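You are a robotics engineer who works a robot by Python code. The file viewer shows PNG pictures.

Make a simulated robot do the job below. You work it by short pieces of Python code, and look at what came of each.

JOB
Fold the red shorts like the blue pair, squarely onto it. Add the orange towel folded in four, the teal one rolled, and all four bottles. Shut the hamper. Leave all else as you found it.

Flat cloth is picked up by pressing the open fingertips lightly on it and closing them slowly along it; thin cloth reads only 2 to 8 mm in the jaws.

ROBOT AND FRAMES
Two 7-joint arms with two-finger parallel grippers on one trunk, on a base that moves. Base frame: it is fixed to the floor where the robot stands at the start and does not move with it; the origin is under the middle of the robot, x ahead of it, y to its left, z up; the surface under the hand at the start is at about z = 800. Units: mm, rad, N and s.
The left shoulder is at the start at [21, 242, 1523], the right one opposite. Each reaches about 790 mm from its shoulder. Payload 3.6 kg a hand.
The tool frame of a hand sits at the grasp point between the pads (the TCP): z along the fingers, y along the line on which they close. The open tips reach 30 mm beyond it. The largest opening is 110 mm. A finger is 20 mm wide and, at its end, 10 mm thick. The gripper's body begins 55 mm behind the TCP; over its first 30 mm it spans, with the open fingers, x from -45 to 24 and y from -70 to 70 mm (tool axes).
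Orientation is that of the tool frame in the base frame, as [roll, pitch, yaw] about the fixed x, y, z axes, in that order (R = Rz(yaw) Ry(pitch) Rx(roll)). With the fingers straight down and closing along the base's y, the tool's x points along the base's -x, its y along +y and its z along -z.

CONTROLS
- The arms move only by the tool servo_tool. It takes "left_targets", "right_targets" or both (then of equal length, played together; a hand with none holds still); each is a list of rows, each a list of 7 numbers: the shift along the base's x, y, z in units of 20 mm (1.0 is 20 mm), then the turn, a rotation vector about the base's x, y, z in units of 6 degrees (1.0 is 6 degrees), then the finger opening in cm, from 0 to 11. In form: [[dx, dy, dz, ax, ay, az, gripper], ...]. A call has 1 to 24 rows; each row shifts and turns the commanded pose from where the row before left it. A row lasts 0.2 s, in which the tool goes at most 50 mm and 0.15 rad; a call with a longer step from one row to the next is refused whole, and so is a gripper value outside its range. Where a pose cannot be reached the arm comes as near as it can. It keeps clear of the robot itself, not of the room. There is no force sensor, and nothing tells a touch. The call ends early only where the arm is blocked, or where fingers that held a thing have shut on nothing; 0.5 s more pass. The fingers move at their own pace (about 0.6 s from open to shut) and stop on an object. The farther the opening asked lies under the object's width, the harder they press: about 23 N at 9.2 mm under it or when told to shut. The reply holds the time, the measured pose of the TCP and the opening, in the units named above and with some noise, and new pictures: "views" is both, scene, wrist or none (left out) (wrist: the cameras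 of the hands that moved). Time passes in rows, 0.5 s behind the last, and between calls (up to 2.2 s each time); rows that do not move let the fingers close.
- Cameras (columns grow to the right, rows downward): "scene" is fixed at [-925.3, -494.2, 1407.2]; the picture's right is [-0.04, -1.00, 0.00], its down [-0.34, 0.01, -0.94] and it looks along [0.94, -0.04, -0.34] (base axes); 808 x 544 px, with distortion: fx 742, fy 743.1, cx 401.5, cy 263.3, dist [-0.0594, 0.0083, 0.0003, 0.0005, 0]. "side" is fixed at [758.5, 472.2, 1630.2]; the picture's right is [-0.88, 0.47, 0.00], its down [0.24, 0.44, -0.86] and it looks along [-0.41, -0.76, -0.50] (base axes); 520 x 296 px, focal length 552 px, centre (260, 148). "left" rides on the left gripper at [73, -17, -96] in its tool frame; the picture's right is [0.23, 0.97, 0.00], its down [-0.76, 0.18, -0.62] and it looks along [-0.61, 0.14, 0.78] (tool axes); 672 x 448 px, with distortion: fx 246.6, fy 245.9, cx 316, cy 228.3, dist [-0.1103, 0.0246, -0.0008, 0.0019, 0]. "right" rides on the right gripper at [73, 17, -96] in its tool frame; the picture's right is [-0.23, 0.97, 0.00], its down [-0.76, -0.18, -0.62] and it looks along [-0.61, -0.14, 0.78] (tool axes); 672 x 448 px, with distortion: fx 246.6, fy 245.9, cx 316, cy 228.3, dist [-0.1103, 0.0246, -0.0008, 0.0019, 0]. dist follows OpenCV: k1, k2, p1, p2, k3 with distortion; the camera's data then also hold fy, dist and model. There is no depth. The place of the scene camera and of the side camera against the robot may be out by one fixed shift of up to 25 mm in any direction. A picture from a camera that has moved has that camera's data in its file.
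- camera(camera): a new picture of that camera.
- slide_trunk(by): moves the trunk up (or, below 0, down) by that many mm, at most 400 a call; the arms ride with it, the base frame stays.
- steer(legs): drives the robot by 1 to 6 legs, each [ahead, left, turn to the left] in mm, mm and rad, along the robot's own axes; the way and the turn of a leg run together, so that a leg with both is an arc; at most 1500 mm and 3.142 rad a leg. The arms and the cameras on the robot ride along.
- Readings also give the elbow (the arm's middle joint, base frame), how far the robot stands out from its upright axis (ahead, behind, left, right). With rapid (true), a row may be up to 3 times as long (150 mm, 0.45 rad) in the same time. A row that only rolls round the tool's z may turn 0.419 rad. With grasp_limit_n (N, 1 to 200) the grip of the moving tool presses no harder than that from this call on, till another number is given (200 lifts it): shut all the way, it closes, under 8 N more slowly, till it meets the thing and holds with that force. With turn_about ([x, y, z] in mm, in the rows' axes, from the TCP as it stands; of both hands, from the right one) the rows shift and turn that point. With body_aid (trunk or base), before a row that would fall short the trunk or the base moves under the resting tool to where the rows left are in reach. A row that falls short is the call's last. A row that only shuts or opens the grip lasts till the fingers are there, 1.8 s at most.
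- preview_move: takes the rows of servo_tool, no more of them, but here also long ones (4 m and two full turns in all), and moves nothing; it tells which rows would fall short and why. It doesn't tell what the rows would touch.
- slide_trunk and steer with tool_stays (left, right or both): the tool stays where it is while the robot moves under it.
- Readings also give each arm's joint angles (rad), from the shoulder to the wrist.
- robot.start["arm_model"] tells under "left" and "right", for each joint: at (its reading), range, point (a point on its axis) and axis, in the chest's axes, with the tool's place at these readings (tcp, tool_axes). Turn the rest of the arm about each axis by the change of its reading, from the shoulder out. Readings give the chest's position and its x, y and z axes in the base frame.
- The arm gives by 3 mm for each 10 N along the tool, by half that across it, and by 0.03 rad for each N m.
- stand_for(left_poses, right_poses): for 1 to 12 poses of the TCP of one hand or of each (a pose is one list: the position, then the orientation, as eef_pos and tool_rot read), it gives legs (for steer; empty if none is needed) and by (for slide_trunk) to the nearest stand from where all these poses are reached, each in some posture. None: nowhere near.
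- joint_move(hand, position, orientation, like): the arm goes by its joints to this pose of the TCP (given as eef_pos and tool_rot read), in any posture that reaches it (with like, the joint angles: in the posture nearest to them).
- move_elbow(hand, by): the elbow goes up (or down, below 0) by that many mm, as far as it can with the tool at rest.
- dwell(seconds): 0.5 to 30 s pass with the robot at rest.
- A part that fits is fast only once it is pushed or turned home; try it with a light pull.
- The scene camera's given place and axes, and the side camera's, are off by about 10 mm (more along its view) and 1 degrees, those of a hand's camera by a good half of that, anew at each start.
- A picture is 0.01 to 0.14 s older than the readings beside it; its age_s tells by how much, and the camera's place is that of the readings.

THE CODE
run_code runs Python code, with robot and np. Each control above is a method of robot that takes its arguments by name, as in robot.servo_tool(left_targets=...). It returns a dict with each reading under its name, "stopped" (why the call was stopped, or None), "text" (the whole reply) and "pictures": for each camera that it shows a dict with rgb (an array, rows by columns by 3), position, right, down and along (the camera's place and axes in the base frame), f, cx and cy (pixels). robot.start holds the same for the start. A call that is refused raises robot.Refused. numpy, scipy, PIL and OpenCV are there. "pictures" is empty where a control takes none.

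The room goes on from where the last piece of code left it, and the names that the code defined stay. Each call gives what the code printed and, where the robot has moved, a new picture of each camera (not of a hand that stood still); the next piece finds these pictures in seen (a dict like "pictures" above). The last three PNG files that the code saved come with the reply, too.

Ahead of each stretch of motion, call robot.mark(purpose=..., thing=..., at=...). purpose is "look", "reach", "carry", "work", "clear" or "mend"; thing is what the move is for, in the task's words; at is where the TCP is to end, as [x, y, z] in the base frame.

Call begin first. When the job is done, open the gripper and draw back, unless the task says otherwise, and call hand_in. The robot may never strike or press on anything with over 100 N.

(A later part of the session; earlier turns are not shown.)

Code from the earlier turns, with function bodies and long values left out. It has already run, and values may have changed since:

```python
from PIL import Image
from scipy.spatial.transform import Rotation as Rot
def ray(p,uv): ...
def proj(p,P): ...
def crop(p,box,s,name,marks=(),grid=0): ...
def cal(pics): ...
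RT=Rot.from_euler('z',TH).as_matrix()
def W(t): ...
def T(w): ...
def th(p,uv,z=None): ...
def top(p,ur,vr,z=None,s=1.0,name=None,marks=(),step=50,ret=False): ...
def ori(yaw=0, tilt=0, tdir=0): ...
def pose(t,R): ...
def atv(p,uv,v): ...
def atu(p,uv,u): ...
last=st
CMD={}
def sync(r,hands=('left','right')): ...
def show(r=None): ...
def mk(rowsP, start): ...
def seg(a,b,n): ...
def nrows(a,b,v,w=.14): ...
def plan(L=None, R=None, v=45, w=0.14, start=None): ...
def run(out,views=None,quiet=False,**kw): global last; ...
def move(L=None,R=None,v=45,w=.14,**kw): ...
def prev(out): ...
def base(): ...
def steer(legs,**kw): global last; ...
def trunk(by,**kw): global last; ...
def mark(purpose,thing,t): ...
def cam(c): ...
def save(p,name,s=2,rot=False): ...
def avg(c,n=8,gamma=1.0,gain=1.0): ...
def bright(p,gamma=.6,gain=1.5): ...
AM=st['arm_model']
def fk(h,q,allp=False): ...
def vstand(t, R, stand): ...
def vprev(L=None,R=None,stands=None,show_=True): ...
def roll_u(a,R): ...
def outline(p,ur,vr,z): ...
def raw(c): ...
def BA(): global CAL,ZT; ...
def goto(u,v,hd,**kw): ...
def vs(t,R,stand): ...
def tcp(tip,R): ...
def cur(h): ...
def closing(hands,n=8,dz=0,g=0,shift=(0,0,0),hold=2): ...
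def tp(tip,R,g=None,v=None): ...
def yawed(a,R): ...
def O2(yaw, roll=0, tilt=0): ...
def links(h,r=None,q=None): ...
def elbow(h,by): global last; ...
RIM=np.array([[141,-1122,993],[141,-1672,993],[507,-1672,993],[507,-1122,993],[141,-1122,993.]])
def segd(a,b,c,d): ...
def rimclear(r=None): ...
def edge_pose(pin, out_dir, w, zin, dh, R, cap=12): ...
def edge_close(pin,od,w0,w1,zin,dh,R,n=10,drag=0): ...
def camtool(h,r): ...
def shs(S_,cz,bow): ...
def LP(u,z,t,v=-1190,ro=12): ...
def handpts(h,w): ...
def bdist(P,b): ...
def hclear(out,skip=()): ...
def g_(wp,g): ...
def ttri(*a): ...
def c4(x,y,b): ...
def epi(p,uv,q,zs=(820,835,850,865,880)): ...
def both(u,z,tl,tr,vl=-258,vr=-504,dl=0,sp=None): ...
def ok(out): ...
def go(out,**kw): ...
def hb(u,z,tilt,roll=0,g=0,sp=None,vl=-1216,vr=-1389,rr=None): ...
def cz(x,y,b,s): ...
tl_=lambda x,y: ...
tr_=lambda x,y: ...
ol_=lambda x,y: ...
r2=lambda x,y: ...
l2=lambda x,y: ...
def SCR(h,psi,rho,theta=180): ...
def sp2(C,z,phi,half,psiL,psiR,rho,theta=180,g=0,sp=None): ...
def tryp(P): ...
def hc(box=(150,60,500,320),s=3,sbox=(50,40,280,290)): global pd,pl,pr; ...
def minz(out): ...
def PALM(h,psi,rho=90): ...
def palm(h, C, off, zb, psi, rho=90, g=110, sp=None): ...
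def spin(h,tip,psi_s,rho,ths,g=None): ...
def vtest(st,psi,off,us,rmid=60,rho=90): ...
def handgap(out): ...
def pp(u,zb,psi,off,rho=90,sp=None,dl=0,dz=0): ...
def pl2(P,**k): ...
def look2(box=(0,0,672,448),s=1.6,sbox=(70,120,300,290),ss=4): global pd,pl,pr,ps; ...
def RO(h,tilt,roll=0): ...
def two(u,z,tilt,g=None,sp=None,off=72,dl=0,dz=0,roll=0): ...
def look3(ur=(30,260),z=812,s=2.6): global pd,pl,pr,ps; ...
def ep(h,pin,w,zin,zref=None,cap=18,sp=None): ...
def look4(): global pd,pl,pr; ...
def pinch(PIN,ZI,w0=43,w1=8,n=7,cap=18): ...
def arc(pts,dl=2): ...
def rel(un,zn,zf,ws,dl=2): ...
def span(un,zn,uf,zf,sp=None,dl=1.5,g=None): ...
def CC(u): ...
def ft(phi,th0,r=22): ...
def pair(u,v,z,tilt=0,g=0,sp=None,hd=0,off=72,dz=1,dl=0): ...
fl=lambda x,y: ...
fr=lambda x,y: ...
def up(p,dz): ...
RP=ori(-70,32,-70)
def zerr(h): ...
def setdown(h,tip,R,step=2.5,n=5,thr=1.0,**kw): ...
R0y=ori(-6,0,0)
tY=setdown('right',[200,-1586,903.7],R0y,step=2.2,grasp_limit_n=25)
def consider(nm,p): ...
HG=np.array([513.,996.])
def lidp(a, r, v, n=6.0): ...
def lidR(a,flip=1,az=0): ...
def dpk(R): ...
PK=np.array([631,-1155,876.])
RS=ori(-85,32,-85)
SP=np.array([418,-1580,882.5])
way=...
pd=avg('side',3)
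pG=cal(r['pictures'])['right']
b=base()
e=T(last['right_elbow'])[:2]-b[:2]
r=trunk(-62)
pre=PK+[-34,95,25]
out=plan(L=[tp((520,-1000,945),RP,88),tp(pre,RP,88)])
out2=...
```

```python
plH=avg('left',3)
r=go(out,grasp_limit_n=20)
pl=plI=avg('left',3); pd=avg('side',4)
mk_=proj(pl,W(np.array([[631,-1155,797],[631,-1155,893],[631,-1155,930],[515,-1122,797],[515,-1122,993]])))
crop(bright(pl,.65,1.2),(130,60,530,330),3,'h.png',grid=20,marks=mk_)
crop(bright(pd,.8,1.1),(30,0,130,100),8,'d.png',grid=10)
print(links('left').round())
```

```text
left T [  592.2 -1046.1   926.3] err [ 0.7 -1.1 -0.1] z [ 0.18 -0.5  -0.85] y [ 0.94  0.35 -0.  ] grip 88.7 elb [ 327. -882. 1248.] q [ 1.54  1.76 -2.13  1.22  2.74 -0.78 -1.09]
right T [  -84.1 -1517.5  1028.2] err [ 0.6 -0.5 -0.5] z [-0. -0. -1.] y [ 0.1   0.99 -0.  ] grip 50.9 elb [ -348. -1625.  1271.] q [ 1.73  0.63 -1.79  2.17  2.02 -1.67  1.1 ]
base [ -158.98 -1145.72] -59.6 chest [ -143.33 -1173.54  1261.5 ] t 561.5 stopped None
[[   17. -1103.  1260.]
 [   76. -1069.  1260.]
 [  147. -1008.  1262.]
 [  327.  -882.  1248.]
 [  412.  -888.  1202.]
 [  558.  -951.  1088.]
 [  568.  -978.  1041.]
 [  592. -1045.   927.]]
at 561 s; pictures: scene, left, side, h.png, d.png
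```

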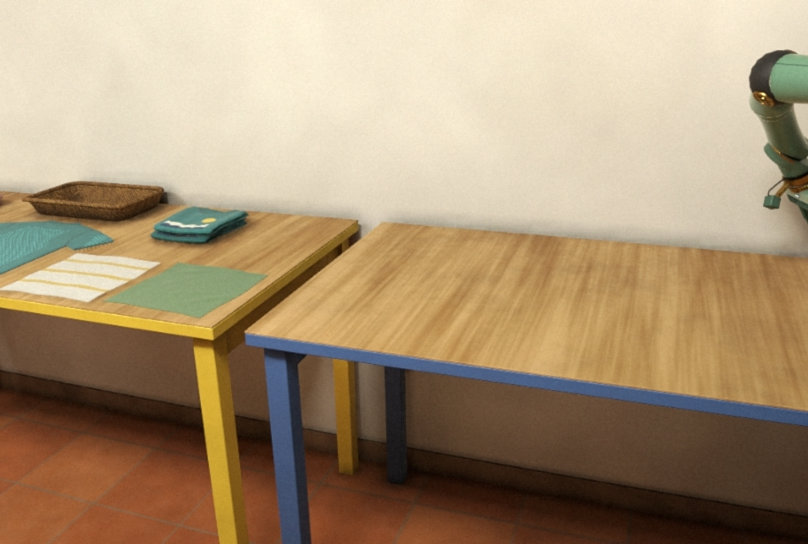

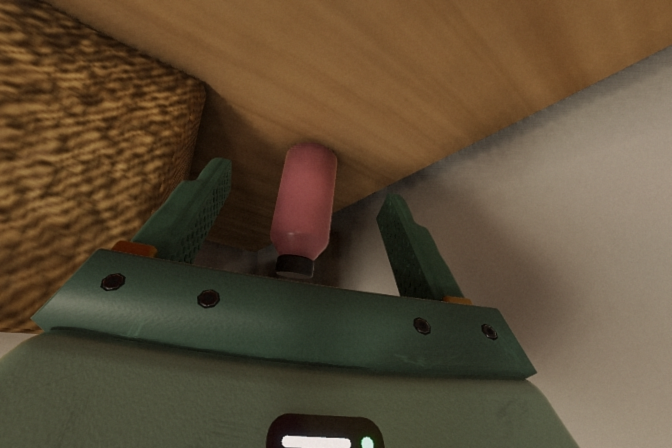

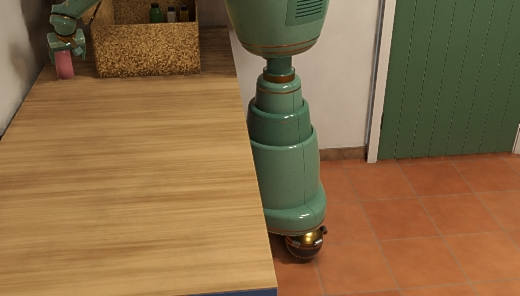

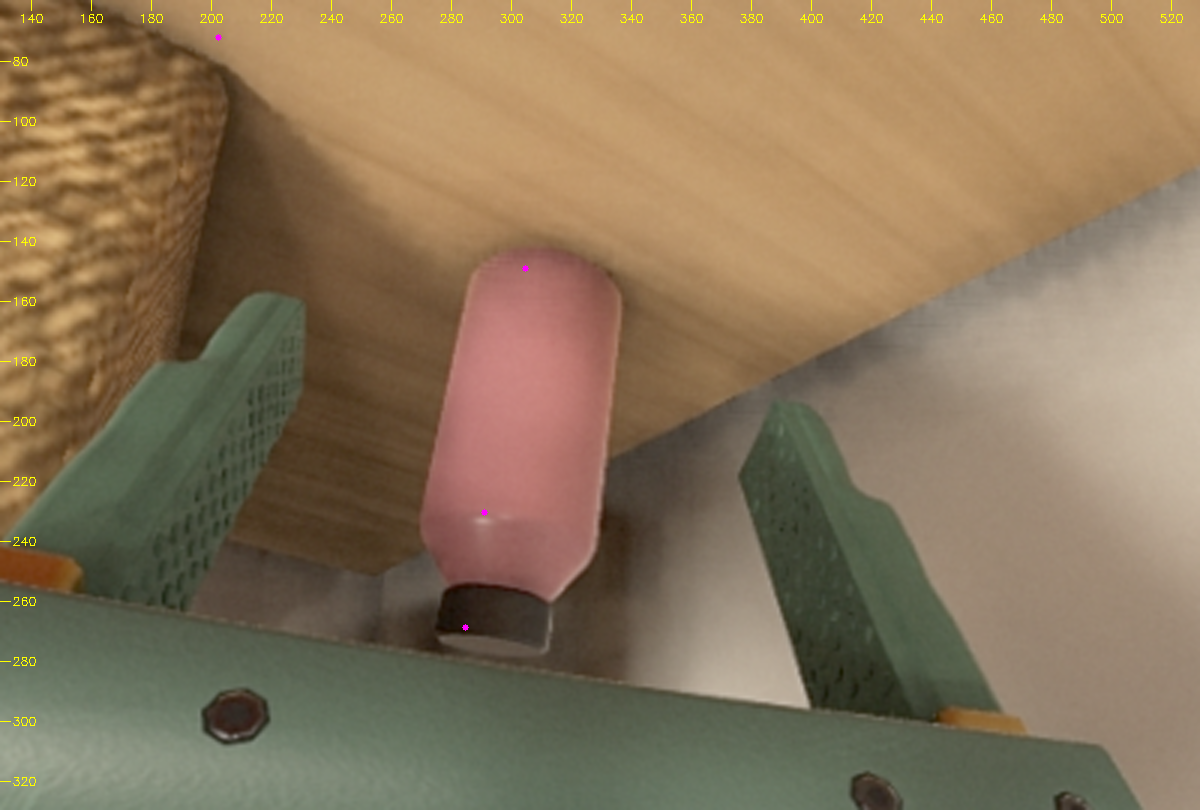

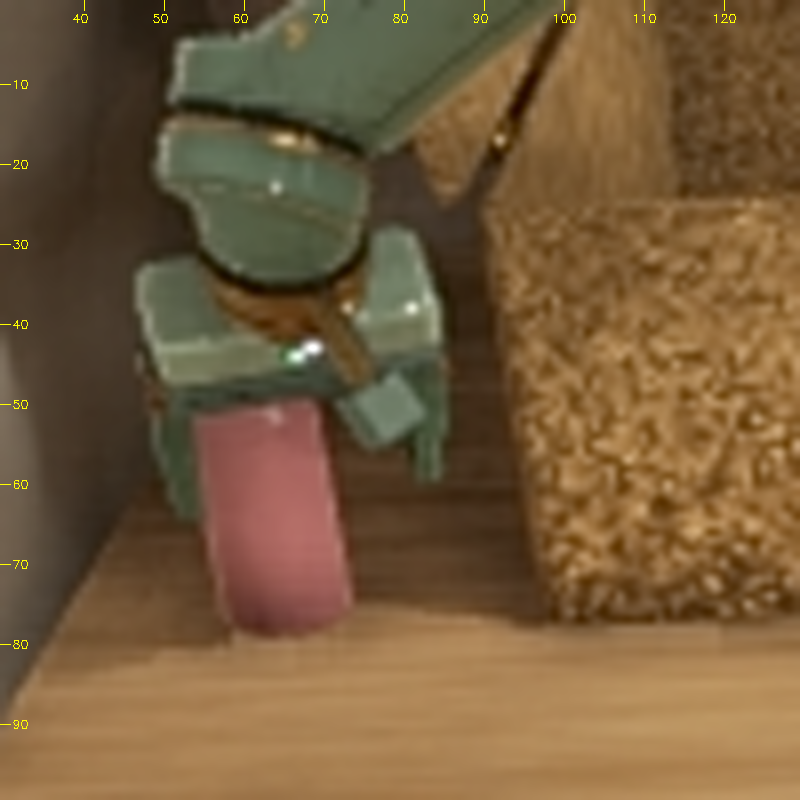

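```python
crop(bright(plH,.65,1.2),(320,150,430,290),7,'d.png',grid=10)
crop(bright(pl,.65,1.2),(250,130,360,290),6,'h.png',grid=10)
print('cam',T(pl['position']))
for z in(797,800,803): print(z,'base front',th(pl,[(311.5,142.3)],z),'hamper corner',th(pl,[(205,86)],z),'table back edge',th(pl,[(340,210),(520,118)],z))
d1,d2=ray(pl,[(270,234)])[0]@RT,ray(pl,[(329,242)])[0]@RT
a1,a2=np.arctan2(d1[1],d1[0]),np.arctan2(d2[1],d2[0]); c=T(pl['position'])
for D_ in(56,58,60): 
    dist=D_/2/np.sin(abs(a1-a2)/2); am=(a1+a2)/2; print(D_,c[:2]+dist*np.array([np.cos(am),np.sin(am)]))
for v in(-1155,-1165,-1175): print(v,atv(pl,[(294,274),(300,238)],v))
```

```text
cam [ 542.63 -950.13  969.33]
797 base front [[  631.06 -1140.62   797.  ]] hamper corner [[  519.49 -1135.24   797.  ]] table back edge [[  753.24 -1252.87   797.  ]
 [  748.25  -993.69   797.  ]]
800 base front [[  629.52 -1137.3    800.  ]] hamper corner [[  519.89 -1132.02   800.  ]] table back edge [[  749.57 -1247.6    800.  ]
 [  744.68  -992.93   800.  ]]
803 base front [[  627.98 -1133.99   803.  ]] hamper corner [[  520.29 -1128.79   803.  ]] table back edge [[  745.9  -1242.33   803.  ]
 [  741.1   -992.17   803.  ]]
56 [  639.44 -1151.3 ]
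58 [  642.9  -1158.49]
60 [  646.35 -1165.67]
-1155 [[  640.92 -1155.     933.07]
 [  641.6  -1155.     897.72]]
-1165 [[  645.72 -1165.     931.3 ]
 [  646.43 -1165.     894.23]]
-1175 [[  650.52 -1175.     929.53]
 [  651.26 -1175.     890.73]]
at 561 s; pictures: d.png, h.png
```

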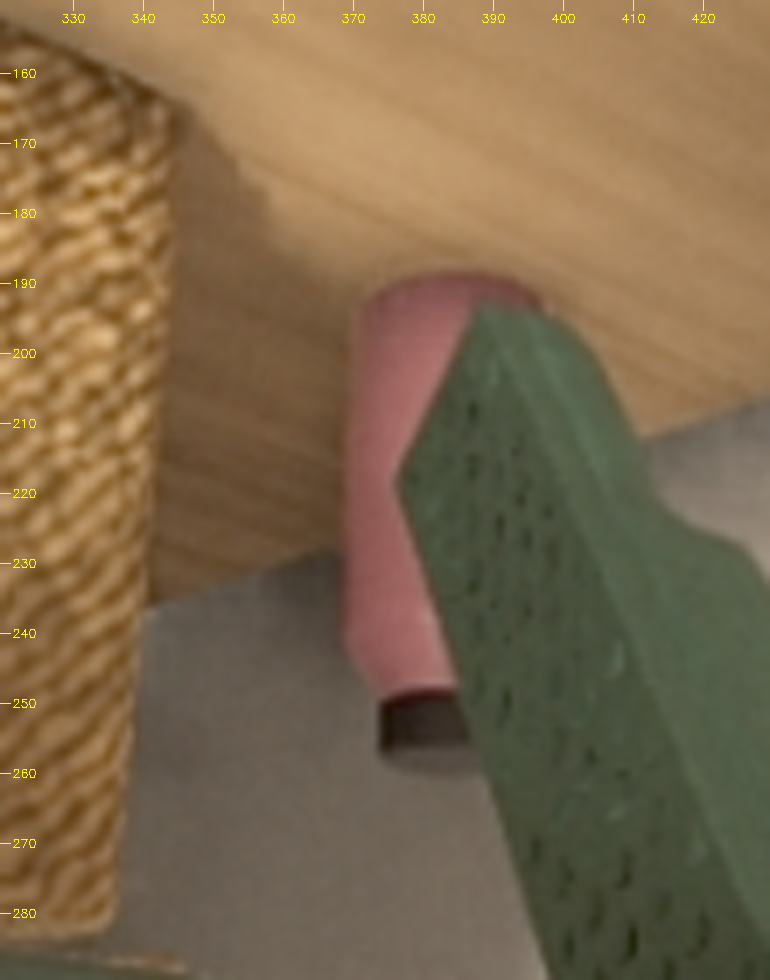

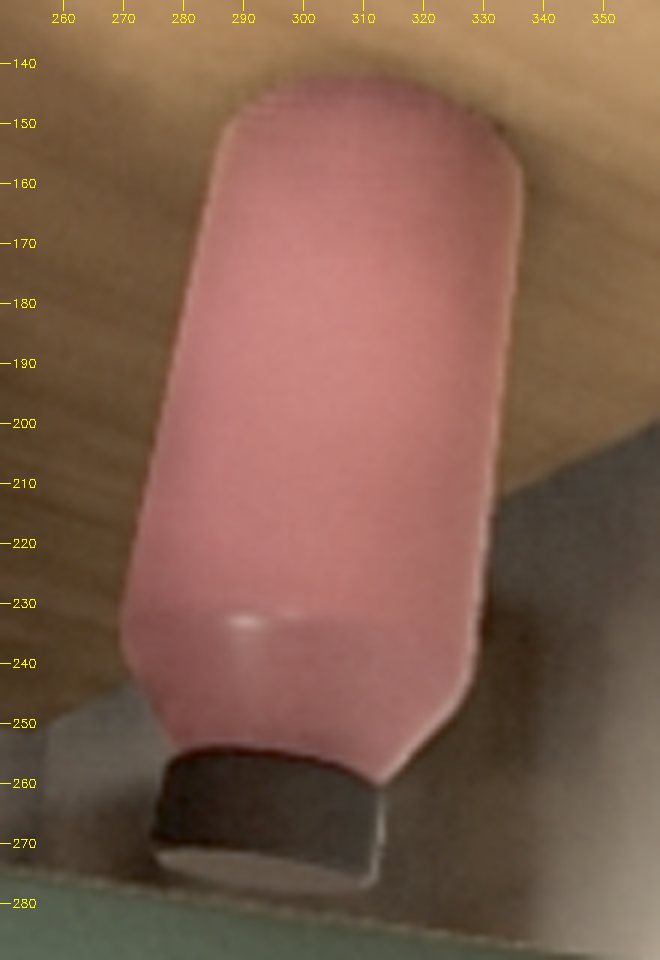

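```python
print(ttri((plH,(382.3,257.5)),(pl,(294,274))))
print('hamper corners from plH',th(plH,[(345,165),(87,50)],798),th(plH,[(336,283),(0,210)],993))
PK=np.array([642.,-1161,876.]); gp=PK+15*dpk(RP)
mark('reach','pink bottle',tcp(gp,RP))
out=plan(L=[tp(gp+[-19,50,20],RP,88,30),tp(gp+[-4,10,3],RP,88,22),tp(gp,RP,86,12)])
OB0=[((149,159),(-1680,-1130),(797,994)),((512,524),(-1680,-1130),(797,994))]
OBST={'backs':((512,524),(-1680,-1128),(797,994)),'lidlow':((525,550),(-1680,-1128),(994,1050)),'lidmid':((538,565),(-1680,-1128),(1050,1110)),'wall':((730,800),(-1700,0),(0,2000))}
hclear(out)
r=go(out,grasp_limit_n=20)
pl=plJ=avg('left',3); pd=avg('side',4)
crop(bright(pl,.65,1.2),(130,30,530,330),3,'h.png',grid=20,marks=proj(pl,W(np.array([[642,-1161,797],[642,-1161,876],[642,-1161,930]]))))
crop(bright(pd,.8,1.1),(30,0,130,100),8,'d.png',grid=10)
print(links('left').round())
```

```text
(array([  641.4, -1157.4,   930.7]), [2.0, 2.0])
hamper corners from plH [[  517.48 -1127.7    798.  ]
 [  147.19 -1133.73   798.  ]] [[  537.65 -1152.38   993.  ]
 [  139.37 -1173.51   993.  ]]
left {'back': (48, 0), 'left': (48, 0), 'backs': (37, 1), 'lidlow': (17, 4), 'lidmid': (33, 6), 'wall': (31, 6)}
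left hand would fall short: row 3 (row 3: joint 3, 5 at its end (1 is at the shoulder); short by 10.0 mm and 0.0 rad; another posture of the arm reaches the last pose; with body_aid the robot looks for a place from which the rows are in reach)
Traceback (most recent call last):
  File "code241", line 9, in <module>
    r=go(out,grasp_limit_n=20)
  File "code96", line 9, in go
    ok(out); r=run(out,**kw)
    ~~^^^^^
  File "code96", line 7, in ok
    if 'every row is in reach' not in r['text']: print(r['text']); raise RuntimeError('short')
                                                                   ^^^^^^^^^^^^^^^^^^^^^^^^^^^
RuntimeError: short
at 561 s; pictures: scene, side
```

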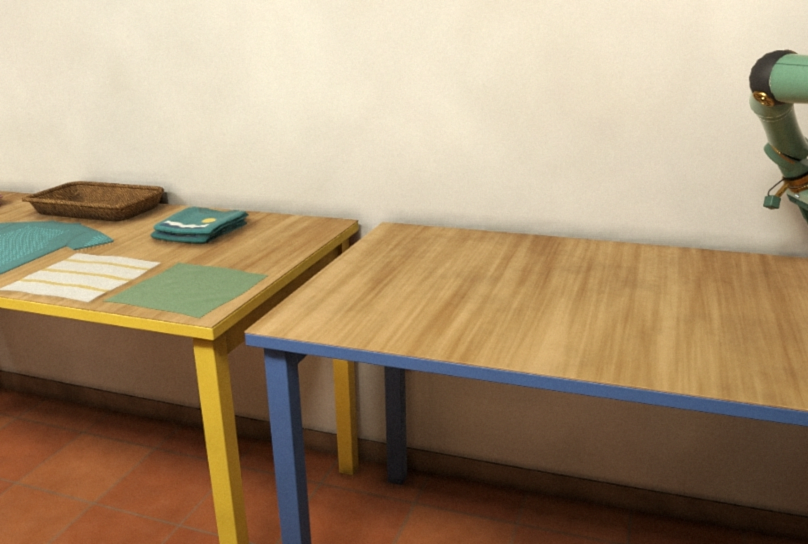

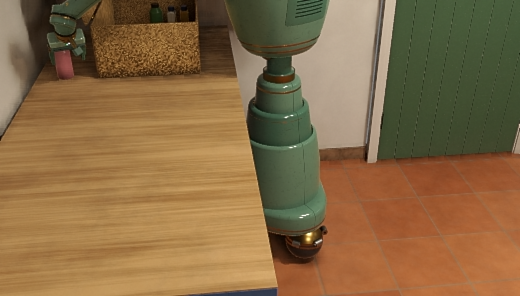

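```python
from scipy.optimize import least_squares
def ikz(h,t,R,ez=None,q0=None,r=None):
    r=r or last; A=np.array(r['chest axes']).T; c=np.array(r['chest position']); q0=np.array(r[h+'_joint angles'] if q0 is None else q0)
    def f(q):
        p,Rr,P=fk(h,q,True); e=[(A@p+c-W(t)),200*Rot.from_matrix(A@Rr@R.T).as_rotvec(),2*(q-q0)]
        if ez is not None: e.append([((A@P[3]+c)[2]-ez)*.3])
        return np.concatenate(e)
    s=least_squares(f,q0); return s.x,np.abs(s.fun[:6]).max()
PK=np.array([642.,-1160,876.])
for az,ti in((-70,32),(-70,42),(-60,42),(-75,40)):
    R_=ori(az,ti,az); t=tcp(PK+15*dpk(R_),R_); q=None; print(az,ti)
    for ez in(1200,1160,1120,1090):
        q,e=ikz('left',t,R_,ez,q); print('  ',ez,q.round(2),round(e,1),links('left',q=q)[3].round())
```

```text
-70 32
   1200 [ 0.99  1.36 -1.59  0.86  2.8  -0.78 -1.04] 0.1 [ 371. -981. 1202.]
   1160 [ 0.33  1.27 -0.52  0.86  2.28 -0.96 -0.79] 0.1 [ 355. -965. 1161.]
   1120 [ 0.21  1.09  0.01  0.86  1.91 -1.19 -0.66] 0.0 [ 338. -970. 1120.]
   1090 [ 0.26  0.94  0.31  0.86  1.65 -1.39 -0.62] 0.0 [ 327. -988. 1090.]
-70 42
   1200 [ 1.    1.37 -1.76  0.86  3.34 -0.74 -1.48] 0.0 [ 369. -976. 1201.]
   1160 [ 0.23  1.29 -0.55  0.86  2.66 -0.83 -1.13] 0.2 [ 350. -954. 1162.]
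   1120 [ 0.09  1.11  0.01  0.86  2.18 -1.02 -0.92] 0.0 [ 332. -954. 1121.]
   1090 [ 0.13  0.96  0.31  0.86  1.89 -1.21 -0.82] 0.0 [ 319. -968. 1090.]
-60 42
   1200 [ 0.59  1.43 -1.24  1.04  3.   -0.48 -1.26] 0.2 [ 361. -952. 1203.]
   1160 [-0.04  1.28 -0.25  1.04  2.34 -0.62 -0.84] 0.1 [ 340. -933. 1161.]
   1120 [-0.08  1.11  0.11  1.04  1.98 -0.82 -0.65] 0.0 [ 321. -933. 1120.]
   1090 [-0.02  0.98  0.31  1.04  1.78 -0.99 -0.59] 0.0 [ 308. -944. 1090.]
-75 40
   1200 [ 1.16  1.32 -2.01  0.75  3.44 -0.88 -1.5 ] 0.1 [ 374. -994. 1200.]
   1160 [ 0.42  1.27 -0.75  0.75  2.72 -0.96 -1.18] 0.2 [ 357. -971. 1162.]
   1120 [ 0.22  1.09 -0.04  0.75  2.18 -1.17 -0.97] 0.0 [ 339. -971. 1121.]
   1090 [ 0.27  0.94  0.35  0.75  1.82 -1.38 -0.88] 0.0 [ 327. -990. 1091.]
at 561 s; pictures: none, as the robot has not moved
```

```python
gp=PK+15*dpk(RP)
mark('reach','pink bottle',tcp(gp,RP))
r=elbow('left',-70)
out=plan(L=[tp(gp+[-15,50,18],RP,88,30),tp(gp+[-3,10,3],RP,88,22),tp(gp,RP,86,12)])
hclear(out)
r=go(out,grasp_limit_n=20)
pl=plJ=avg('left',3); pd=avg('side',4)
crop(bright(pl,.65,1.2),(130,30,530,330),3,'h.png',grid=20,marks=proj(pl,W(np.array([[642,-1160,797],[642,-1160,876],[642,-1160,930]]))))
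crop(bright(pd,.8,1.1),(30,0,130,100),8,'d.png',grid=10)
print(links('left').round())
```

```text
left T [  591.7 -1045.4   925.7] err [ 0.2 -0.3 -0.7] z [ 0.18 -0.5  -0.85] y [0.94 0.34 0.  ] grip 88.7 elb [ 296. -863. 1179.] q [ 2.33  1.97 -2.44  1.22  2.2  -1.07 -0.74]
right T [  -84.5 -1517.1  1028.3] err [ 0.3 -0.1 -0.4] z [-0. -0. -1.] y [ 0.11  0.99 -0.  ] grip 50.9 elb [ -348. -1625.  1270.] q [ 1.72  0.63 -1.78  2.17  2.02 -1.68  1.1 ]
base [ -158.98 -1145.72] -59.6 chest [ -143.6  -1173.11  1261.5 ] t 563.0 stopped None
left {'back': (49, 0), 'left': (49, 0), 'backs': (39, 1), 'lidlow': (19, 4), 'lidmid': (34, 6), 'wall': (31, 6)}
left hand would fall short: row 3, 4 (row 3: joint 3, 5 at its end (1 is at the shoulder); short by 18.0 mm and 0.0 rad; another posture of the arm reaches the last pose; with body_aid the robot looks for a place from which the rows are in reach)
Traceback (most recent call last):
  File "code243", line 6, in <module>
    r=go(out,grasp_limit_n=20)
  File "code96", line 9, in go
    ok(out); r=run(out,**kw)
    ~~^^^^^
  File "code96", line 7, in ok
    if 'every row is in reach' not in r['text']: print(r['text']); raise RuntimeError('short')
                                                                   ^^^^^^^^^^^^^^^^^^^^^^^^^^^
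RuntimeError: short
at 563 s; pictures: scene, side
```

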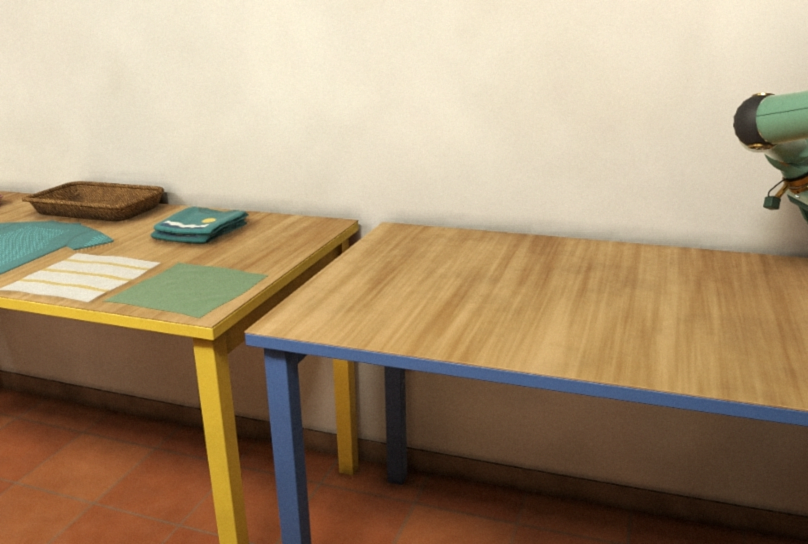

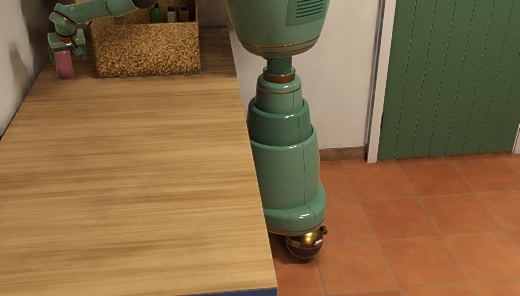

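```python
def pv(out):
    n=len(next(iter(out.values()))); k=int(np.ceil(n/24)); idx=sorted(set(list(range(n-1,-1,-k))))
    return robot.preview_move(**{h+'_targets':mk([o[i] for i in idx],CMD[h]) for h,o in out.items()})['text'][:150]
for (a1,t1),(a2,t2) in [((-70,24),(-70,28)),((-70,20),(-70,30)),((-80,24),(-75,30)),((-60,24),(-65,30)),((-70,15),(-70,26))]:
    R1=ori(a1,t1,a1); R2=ori(a2,t2,a2); g2=PK+15*dpk(R2)
    o=plan(L=[tp(g2+[-18,68,22],R1,88,30),tp(g2+[-8,35,12],R1,88,22),tp(g2+[-3,10,3],R2,88,22),tp(g2,R2,86,12)])
    print(a1,t1,a2,t2,pv(o))
# feasible swivel along the way
lo,hi=np.array(AM['left']['range']).T; print(lo,hi)
for ti in(32,24):
    R_=ori(-70,ti,-70)
    for f_ in(0.2,0.4,0.6,0.8):
        t=tcp(np.array([597,-1060,901.])*(1-f_)+gp*f_,R_); q=np.array([1.5,1.6,-2.1,1.1,2.7,-.8,-1.1]); s=''
        for ez in(1270,1250,1230,1210,1190):
            q,e=ikz('left',t,R_,ez,q); s+=' | %d: %.2f %.2f %.2f q5 %.2f'%(links('left',q=q)[3][2],q[0],q[1],q[2],q[4])
        print(ti,f_,s)
```

```text
-70 24 -70 28 every row is in reach
-70 20 -70 30 every row is in reach
-80 24 -75 30 every row is in reach
-60 24 -65 30 every row is in reach
-70 15 -70 26 every row is in reach
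[-1.15 -0.4  -2.57  0.03 -2.86 -2.86 -3.  ] [2.97 2.57 2.57 2.51 2.86 2.86 3.  ]
32 0.2  | 1265: 0.47 1.67 -1.27 q5 3.09 | 1253: 1.15 1.66 -1.85 q5 2.91 | 1231: 1.91 1.73 -2.43 q5 2.63 | 1210: 2.20 1.80 -2.57 q5 2.44 | 1190: 2.37 1.87 -2.60 q5 2.29
32 0.4  | 1267: -0.61 1.71 -0.31 q5 3.33 | 1251: -0.27 1.62 -0.50 q5 3.05 | 1243: 0.29 1.59 -1.01 q5 2.95 | 1241: 0.83 1.58 -1.53 q5 2.93 | 1190: 2.56 1.81 -2.84 q5 2.33
32 0.6  | 1266: 2.08 1.30 -3.21 q5 3.70 | 1251: 2.02 1.43 -2.90 q5 3.26 | 1235: 1.45 1.51 -2.17 q5 2.95 | 1214: 0.01 1.48 -0.53 q5 2.66 | 1190: -0.25 1.37 -0.07 q5 2.39
32 0.8  | 1260: 1.90 1.16 -3.23 q5 4.03 | 1251: 1.86 1.27 -2.97 q5 3.66 | 1232: 1.56 1.41 -2.37 q5 3.13 | 1213: 0.88 1.44 -1.48 q5 2.79 | 1191: 0.25 1.39 -0.65 q5 2.50
24 0.2  | 1265: 0.33 1.66 -1.04 q5 2.72 | 1253: 0.99 1.64 -1.62 q5 2.60 | 1231: 2.01 1.69 -2.46 q5 2.39 | 1210: 2.33 1.77 -2.63 q5 2.24 | 1190: 2.50 1.84 -2.66 q5 2.12
24 0.4  | 1243: 0.87 1.58 -1.46 q5 2.56 | 1242: 0.82 1.57 -1.41 q5 2.56 | 1239: 0.66 1.56 -1.25 q5 2.57 | 1210: -0.45 1.43 0.10 q5 2.29 | 1190: -0.40 1.35 0.19 q5 2.15
24 0.6  | 1268: 2.08 1.30 -3.09 q5 3.26 | 1250: 1.95 1.42 -2.74 q5 2.88 | 1233: 1.38 1.49 -2.00 q5 2.62 | 1213: 0.36 1.47 -0.80 q5 2.40 | 1190: -0.01 1.38 -0.25 q5 2.20
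24 0.8  | 1264: 1.91 1.13 -3.17 q5 3.69 | 1251: 1.84 1.27 -2.84 q5 3.22 | 1231: 1.54 1.38 -2.26 q5 2.79 | 1212: 0.98 1.41 -1.50 q5 2.51 | 1191: 0.48 1.37 -0.81 q5 2.29
at 563 s; pictures: scene, side
```

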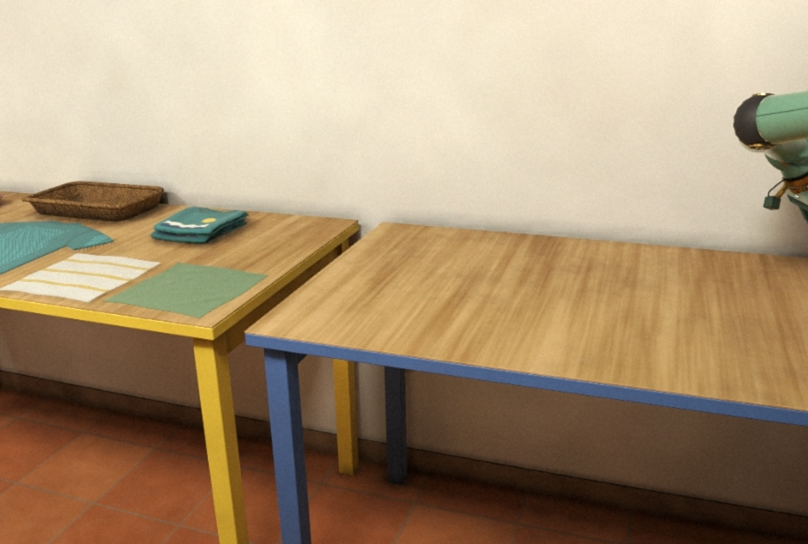

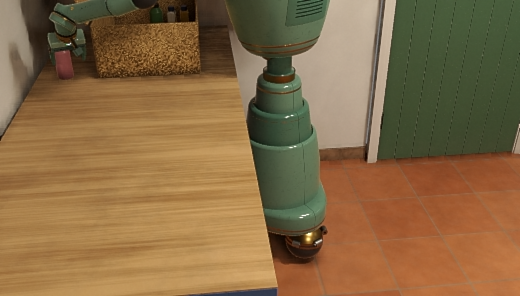

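```python
R1=ori(-70,24,-70); RP2=ori(-70,32,-70); gp=PK+15*dpk(RP2)
out=plan(L=[tp(gp+[-28,80,26],R1,88,16),tp(gp+[-13,40,14],R1,88,12),tp(gp+[-4,12,4],ori(-70,29,-70),88,14),tp(gp,RP2,86,10)])
print(pv(out),len(out['left'])); hclear(out)
mark('reach','pink bottle',tcp(gp,RP2))
r=go(out,grasp_limit_n=20)
pl=plJ=avg('left',3); pd=avg('side',4)
crop(bright(pl,.65,1.2),(130,30,530,330),3,'h.png',grid=20,marks=proj(pl,W(np.array([[642,-1160,797],[642,-1160,876],[642,-1160,930]]))))
crop(bright(pd,.8,1.1),(30,0,130,100),8,'d.png',grid=10)
print(links('left').round())
```

```text
every row is in reach 12
left {'back': (51, 0), 'left': (51, 0), 'backs': (41, 8), 'lidlow': (19, 7), 'lidmid': (34, 10), 'wall': (31, 11)}
left T [  640.2 -1152.6   887.7] err [ 0.9 -0.1 -1. ] z [ 0.18 -0.5  -0.85] y [ 0.94  0.34 -0.  ] grip 85.7 elb [ 372. -985. 1204.] q [ 1.09  1.36 -1.73  0.85  2.88 -0.78 -1.08]
right T [  -84.2 -1516.9  1028. ] err [ 0.5  0.1 -0.7] z [-0. -0. -1.] y [ 0.1   0.99 -0.  ] grip 50.9 elb [ -348. -1625.  1270.] q [ 1.72  0.63 -1.78  2.17  2.02 -1.68  1.11]
base [ -158.98 -1145.72] -59.6 chest [ -143.27 -1173.41  1260.9 ] t 566.0 stopped None
[[   17. -1103.  1259.]
 [   76. -1069.  1259.]
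 [  163. -1037.  1248.]
 [  373.  -985.  1204.]
 [  459.  -994.  1161.]
 [  606. -1058.  1049.]
 [  616. -1085.  1003.]
 [  640. -1152.   888.]]
at 566 s; pictures: scene, left, side, h.png, d.png
```

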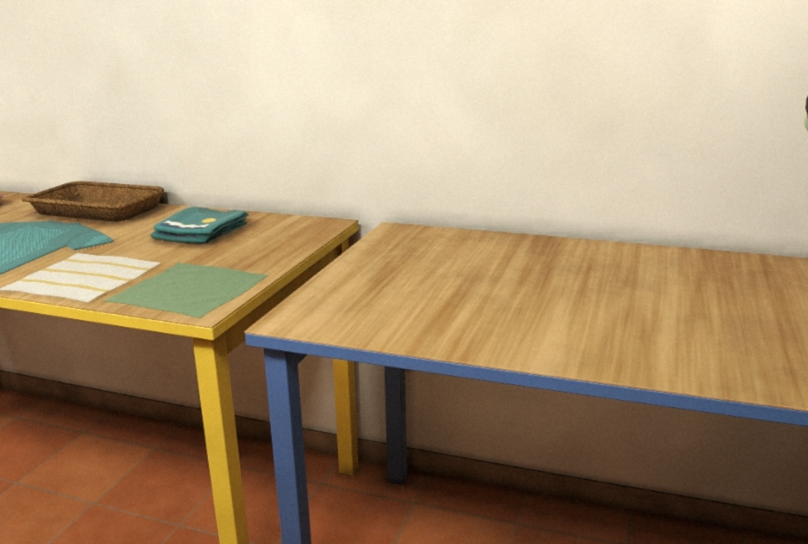

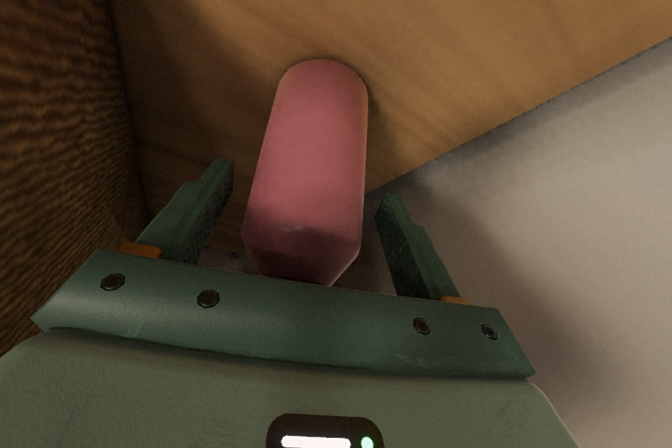

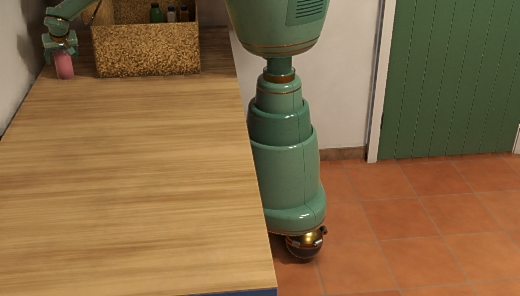

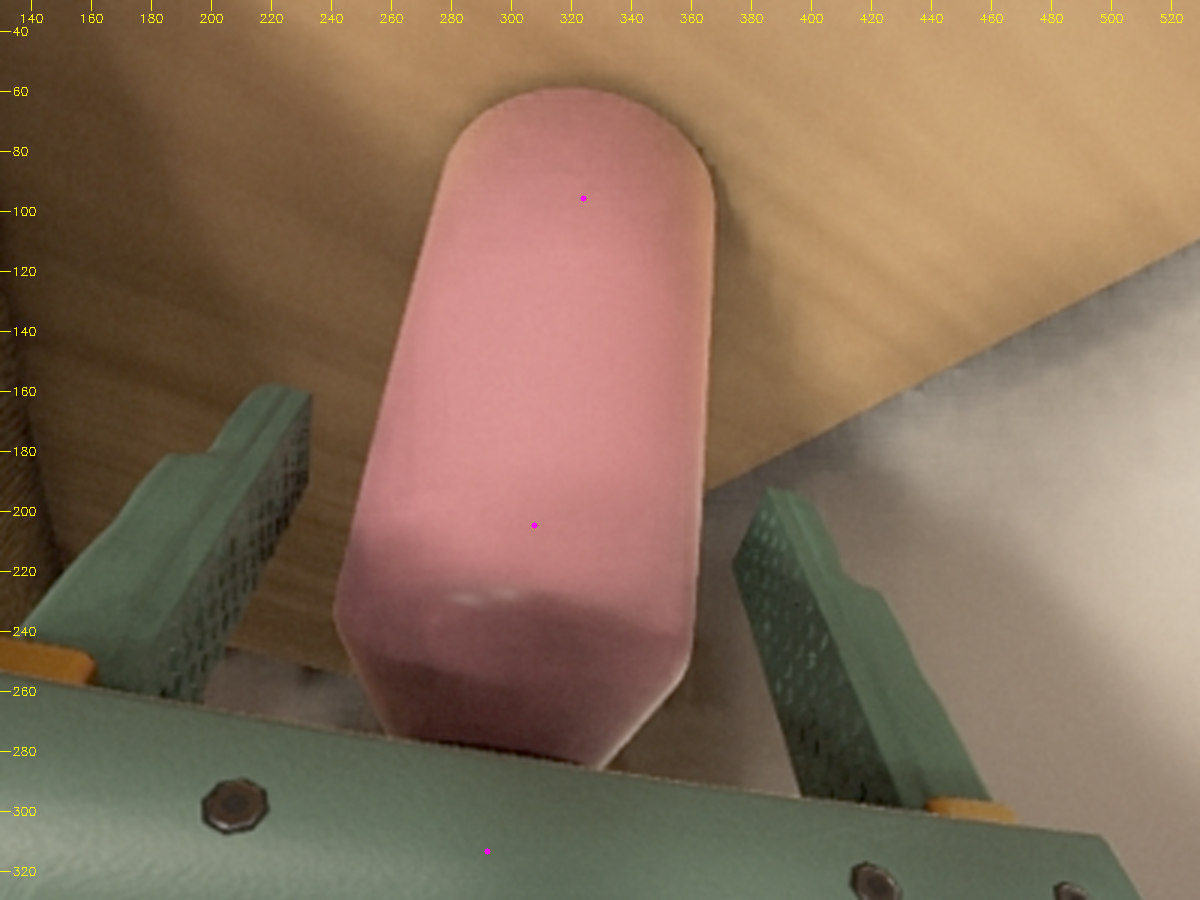

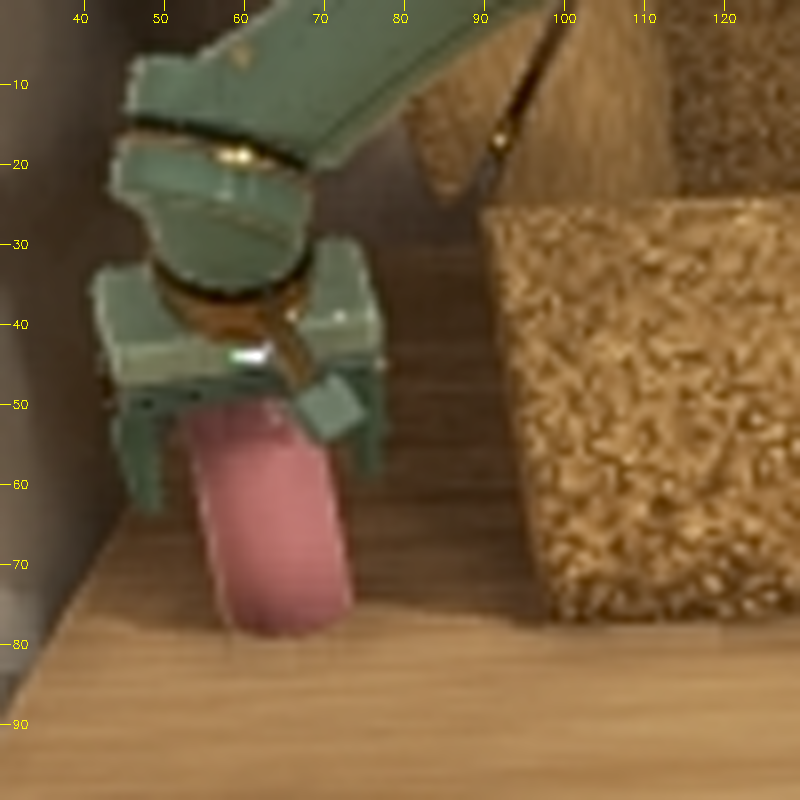

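```python
r=go(plan(L=[tp(gp,RP2,66),tp(gp,RP2,0),tp(gp,RP2,0)]),grasp_limit_n=15)
SPt=np.array([422,-1585,882.5])+15*dpk(RS)
def carry(): return plan(L=[tp(gp+[-1,3,12],RP2,0,12),tp(gp+[-20,65,50],RP2,0,28),tp((570,-1075,980),RP2,0,38),tp((470,-1075,1065),ori(-76,32,-76),0,42),tp((425,-1130,1092),ori(-80,32,-80),0,40),tp((418,-1300,1085),RS,0,46),tp((420,-1520,1020),RS,0,46),tp(up(SPt,70),RS,0,36),tp(up(SPt,14),RS,0,24)])
o=carry(); print(pv(o),len(o['left'])); hclear(o)
```

```text
left T [  639.8 -1152.9   887.7] err [ 0.5 -0.3 -1. ] z [ 0.18 -0.5  -0.85] y [ 0.94  0.34 -0.  ] grip 56.6 elb [ 372. -985. 1204.] q [ 1.09  1.36 -1.73  0.85  2.88 -0.78 -1.08]
right T [  -84.  -1517.1  1027.9] err [ 0.7 -0.2 -0.8] z [-0. -0. -1.] y [ 0.1   0.99 -0.  ] grip 50.9 elb [ -348. -1625.  1270.] q [ 1.72  0.63 -1.78  2.17  2.02 -1.68  1.11]
base [ -158.98 -1145.72] -59.6 chest [ -143.16 -1173.69  1260.9 ] t 568.2 stopped None
left hand would fall short: row 13, 14, 15 (row 13: joint 1, 2 at its end (1 is at the shoulder); short by 16.0 mm and 0.0 rad; another posture of the 30
left {'back': (20, 29), 'left': (45, 8), 'right': (59, 26), 'backs': (34, 29), 'lidlow': (19, 1), 'lidmid': (33, 0), 'wall': (40, 0)}
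at 568 s; pictures: scene, left, side
```

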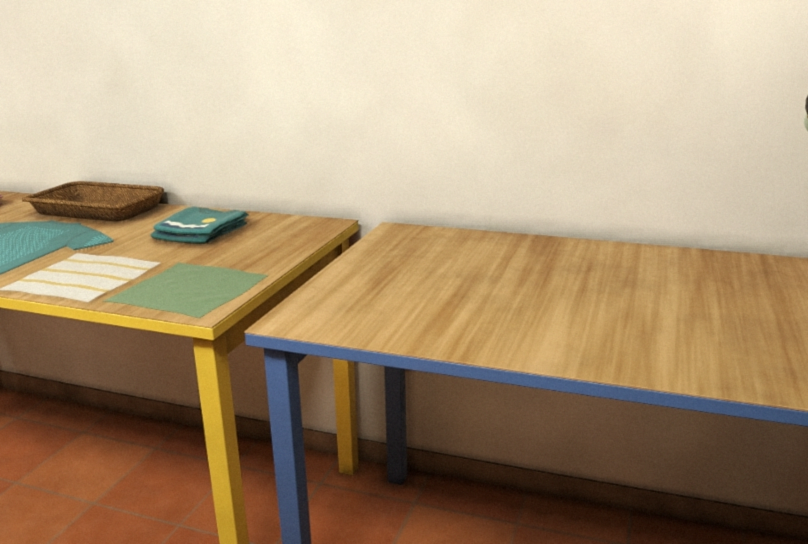

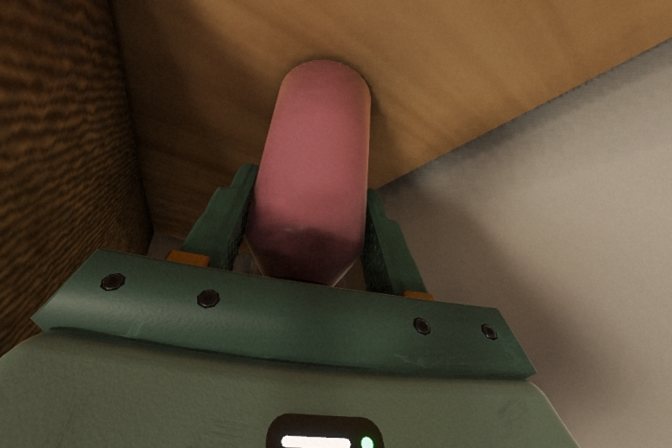

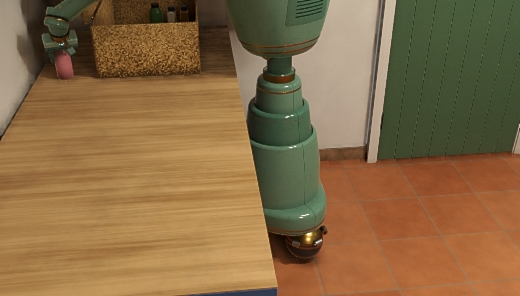

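```python
mark('carry','pink bottle',tcp(SPt,RS))
r=go(plan(L=[tp(gp+[-2,4,14],RP2,0,8)]),grasp_limit_n=15,quiet=True)
r=elbow('left',-85)
def carry(): return plan(L=[tp(gp+[-20,65,50],RP2,0,28),tp((570,-1075,980),RP2,0,38),tp((470,-1075,1065),ori(-76,32,-76),0,42),tp((425,-1130,1092),ori(-80,32,-80),0,40),tp((418,-1300,1085),RS,0,46),tp((420,-1520,1020),RS,0,46),tp(up(SPt,70),RS,0,36),tp(up(SPt,14),RS,0,24)])
o=carry(); print(pv(o),len(o['left'])); hclear(o); rimclear()
# estimate of the arm along the way (least joint change)
q=np.array(last['left_joint angles'])
for p_,R_,g_ in o['left']:
    q,e=ikz('left',T(p_),R_,None,q); P_=links('left',q=q)
    print(T(p_).round(),q.round(2),P_[3].round(),'rim',round(min(segd(P_[i],P_[j],RIM[k],RIM[k+1]) for k in range(4) for i,j in((1,3),(3,4),(4,5)))))
```

```text
left T [  637.5 -1148.2   902.3] err [ 0.2  0.4 -0.4] z [ 0.18 -0.5  -0.85] y [ 0.94  0.34 -0.  ] grip 56.6 elb [ 338. -957. 1131.] q [ 0.14  1.14  0.03  0.93  1.95 -1.18 -0.63]
right T [  -83.8 -1517.   1027.8] err [ 0.9 -0.1 -0.9] z [-0. -0. -1.] y [ 0.1   0.99 -0.  ] grip 50.9 elb [ -348. -1625.  1270.] q [ 1.72  0.63 -1.79  2.17  2.02 -1.67  1.1 ]
base [ -158.98 -1145.72] -59.6 chest [ -142.77 -1173.32  1261.7 ] t 571.5 stopped None
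every row is in reach 28
left {'back': (20, 27), 'left': (45, 6), 'right': (59, 24), 'backs': (34, 27), 'lidlow': (18, 0), 'lidmid': (38, 0), 'wall': (47, 0)}
left rim dist: upper 215 fore 131 wrist 117
right rim dist: upper 552 fore 318 wrist 282
[  631. -1128.   915.] [-0.05  1.18  0.16  1.01  2.   -1.17 -0.62] [ 333. -934. 1142.] rim 149
[  625. -1108.   927.] [-0.23  1.19  0.33  1.08  2.03 -1.19 -0.61] [ 325. -915. 1148.] rim 167
[  619. -1088.   939.] [-0.38  1.17  0.51  1.13  2.03 -1.24 -0.59] [ 316. -899. 1150.] rim 185
[  601. -1078.   961.] [-0.54  1.11  0.73  1.28  1.99 -1.32 -0.49] [ 299. -877. 1150.] rim 198
[  583. -1069.   983.] [-0.65  1.06  0.9   1.41  1.98 -1.4  -0.4 ] [ 282. -860. 1149.] rim 215
[  565. -1060.  1005.] [-0.73  1.01  1.03  1.52  1.99 -1.48 -0.32] [ 267. -846. 1150.] rim 235
[  540. -1060.  1027.] [-0.81  0.96  1.13  1.65  2.02 -1.54 -0.25] [ 253. -833. 1152.] rim 251
[  515. -1060.  1048.] [-0.87  0.92  1.22  1.77  2.06 -1.61 -0.18] [ 239. -822. 1155.] rim 268
[  491. -1060.  1069.] [-0.93  0.88  1.31  1.87  2.12 -1.66 -0.12] [ 227. -812. 1160.] rim 270
[  466. -1060.  1090.] [-0.98  0.85  1.4   1.97  2.18 -1.71 -0.06] [ 215. -803. 1167.] rim 273
[  444. -1087.  1104.] [-1.    0.87  1.42  2.07  2.19 -1.7   0.03] [ 220. -804. 1174.] rim 274
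[  422. -1114.  1117.] [-1.02  0.91  1.44  2.17  2.2  -1.69  0.12] [ 229. -806. 1182.] rim 275
[  421. -1157.  1116.] [-1.01  1.02  1.37  2.18  2.13 -1.61  0.18] [ 258. -823. 1192.] rim 275
[  419. -1199.  1114.] [-1.    1.15  1.3   2.17  2.06 -1.51  0.24] [ 288. -844. 1206.] rim 275
[  418. -1242.  1112.] [-1.    1.29  1.24  2.14  2.   -1.41  0.29] [ 317. -871. 1223.] rim 272
[  417. -1284.  1110.] [-1.02  1.43  1.19  2.09  1.95 -1.31  0.32] [ 342. -903. 1243.] rim 271
[  417. -1328.  1097.] [-1.07  1.59  1.15  2.02  1.87 -1.18  0.36] [ 363. -942. 1262.] rim 267
[  417. -1372.  1084.] [-1.13  1.75  1.13  1.93  1.82 -1.06  0.39] [ 378. -986. 1276.] rim 267
[  418. -1416.  1071.] [-1.19  1.9   1.13  1.82  1.8  -0.97  0.41] [  387. -1032.  1284.] rim 259
[  418. -1460.  1058.] [-1.25  2.05  1.14  1.68  1.8  -0.91  0.4 ] [  388. -1079.  1286.] rim 247
[  419. -1504.  1045.] [-1.32  2.2   1.16  1.52  1.83 -0.86  0.37] [  384. -1125.  1281.] rim 235
[  419. -1522.  1025.] [-1.38  2.27  1.16  1.43  1.84 -0.82  0.33] [  379. -1147.  1271.] rim 216
[  420. -1541.  1005.] [-1.44  2.34  1.18  1.33  1.85 -0.78  0.29] [  373. -1169.  1259.] rim 198
[  421. -1559.   985.] [-1.5   2.41  1.2   1.21  1.88 -0.76  0.23] [  365. -1190.  1245.] rim 181
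[  421. -1577.   965.] [-1.57  2.49  1.23  1.07  1.92 -0.74  0.15] [  353. -1212.  1228.] rim 163
[  421. -1577.   947.] [-1.61  2.51  1.24  1.04  1.92 -0.71  0.12] [  349. -1216.  1217.] rim 149
[  421. -1577.   928.] [-1.65  2.53  1.25  0.99  1.92 -0.68  0.08] [  345. -1220.  1205.] rim 135
[  421. -1577.   909.] [-1.7   2.56  1.26  0.94  1.93 -0.66  0.03] [  340. -1225.  1193.] rim 122
at 572 s; pictures: scene, left, side
```

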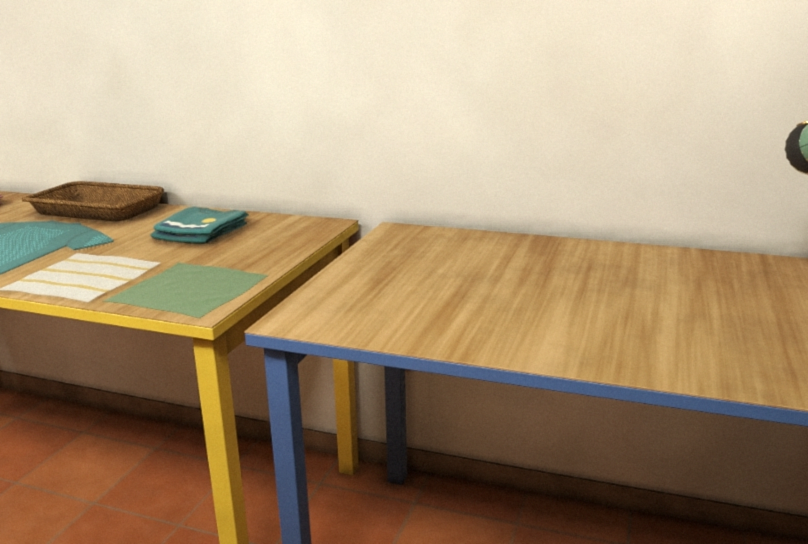

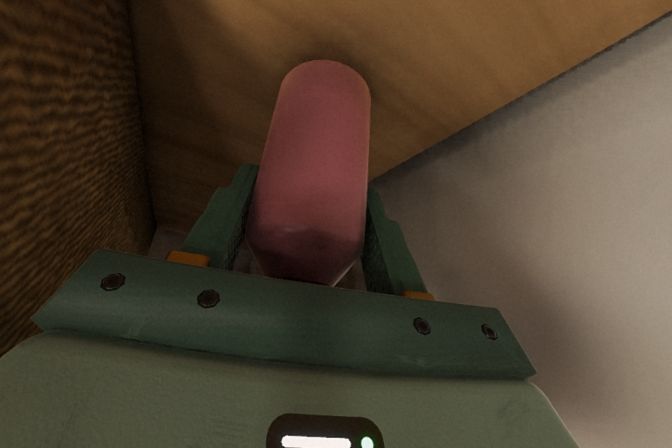

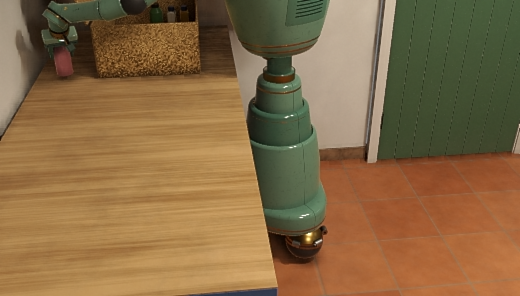

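```python
o=plan(L=[tp(gp+[-20,65,50],RP2,0,28),tp((570,-1073,980),RP2,0,38),tp((470,-1072,1068),ori(-76,32,-76),0,42),tp((425,-1130,1094),ori(-80,32,-80),0,40),tp((418,-1300,1085),RS,0,46),tp((419,-1440,1045),RS,0,46)])
r=go(o,grasp_limit_n=15); rimclear()
pl=plK=avg('left',3); pd=avg('side',4)
Image.fromarray(bright(pl,.5,1.7)['rgb']).resize((1344,896),Image.BICUBIC).save('h.png')
a=top(bright(pl,.5,1.7),(120,560),(-1720,-1350),z=805,s=1.6); b=top(bright(pl,.5,1.7),(120,560),(-1720,-1350),z=936,s=1.6)
Image.fromarray(np.hstack([a,b])).save('d.png')
```

```text
left T [  417.4 -1423.2  1069.9] err [-0.2  0.9 -0.5] z [ 0.05 -0.53 -0.85] y [ 1.    0.09 -0.  ] grip 56.6 elb [  380. -1051.  1326.] q [-0.89  2.02  0.71  1.8   1.87 -0.77  0.34]
right T [  -83.7 -1516.5  1028. ] err [ 1.   0.5 -0.7] z [-0. -0. -1.] y [ 0.1   0.99 -0.  ] grip 50.9 elb [ -347. -1625.  1270.] q [ 1.72  0.63 -1.78  2.17  2.02 -1.68  1.11]
base [ -159.02 -1145.63] -59.6 chest [ -142.73 -1172.87  1261.2 ] t 576.1 stopped None
left rim dist: upper 279 fore 258 wrist 214
right rim dist: upper 551 fore 318 wrist 282
at 576 s; pictures: scene, left, side, h.png, d.png
```

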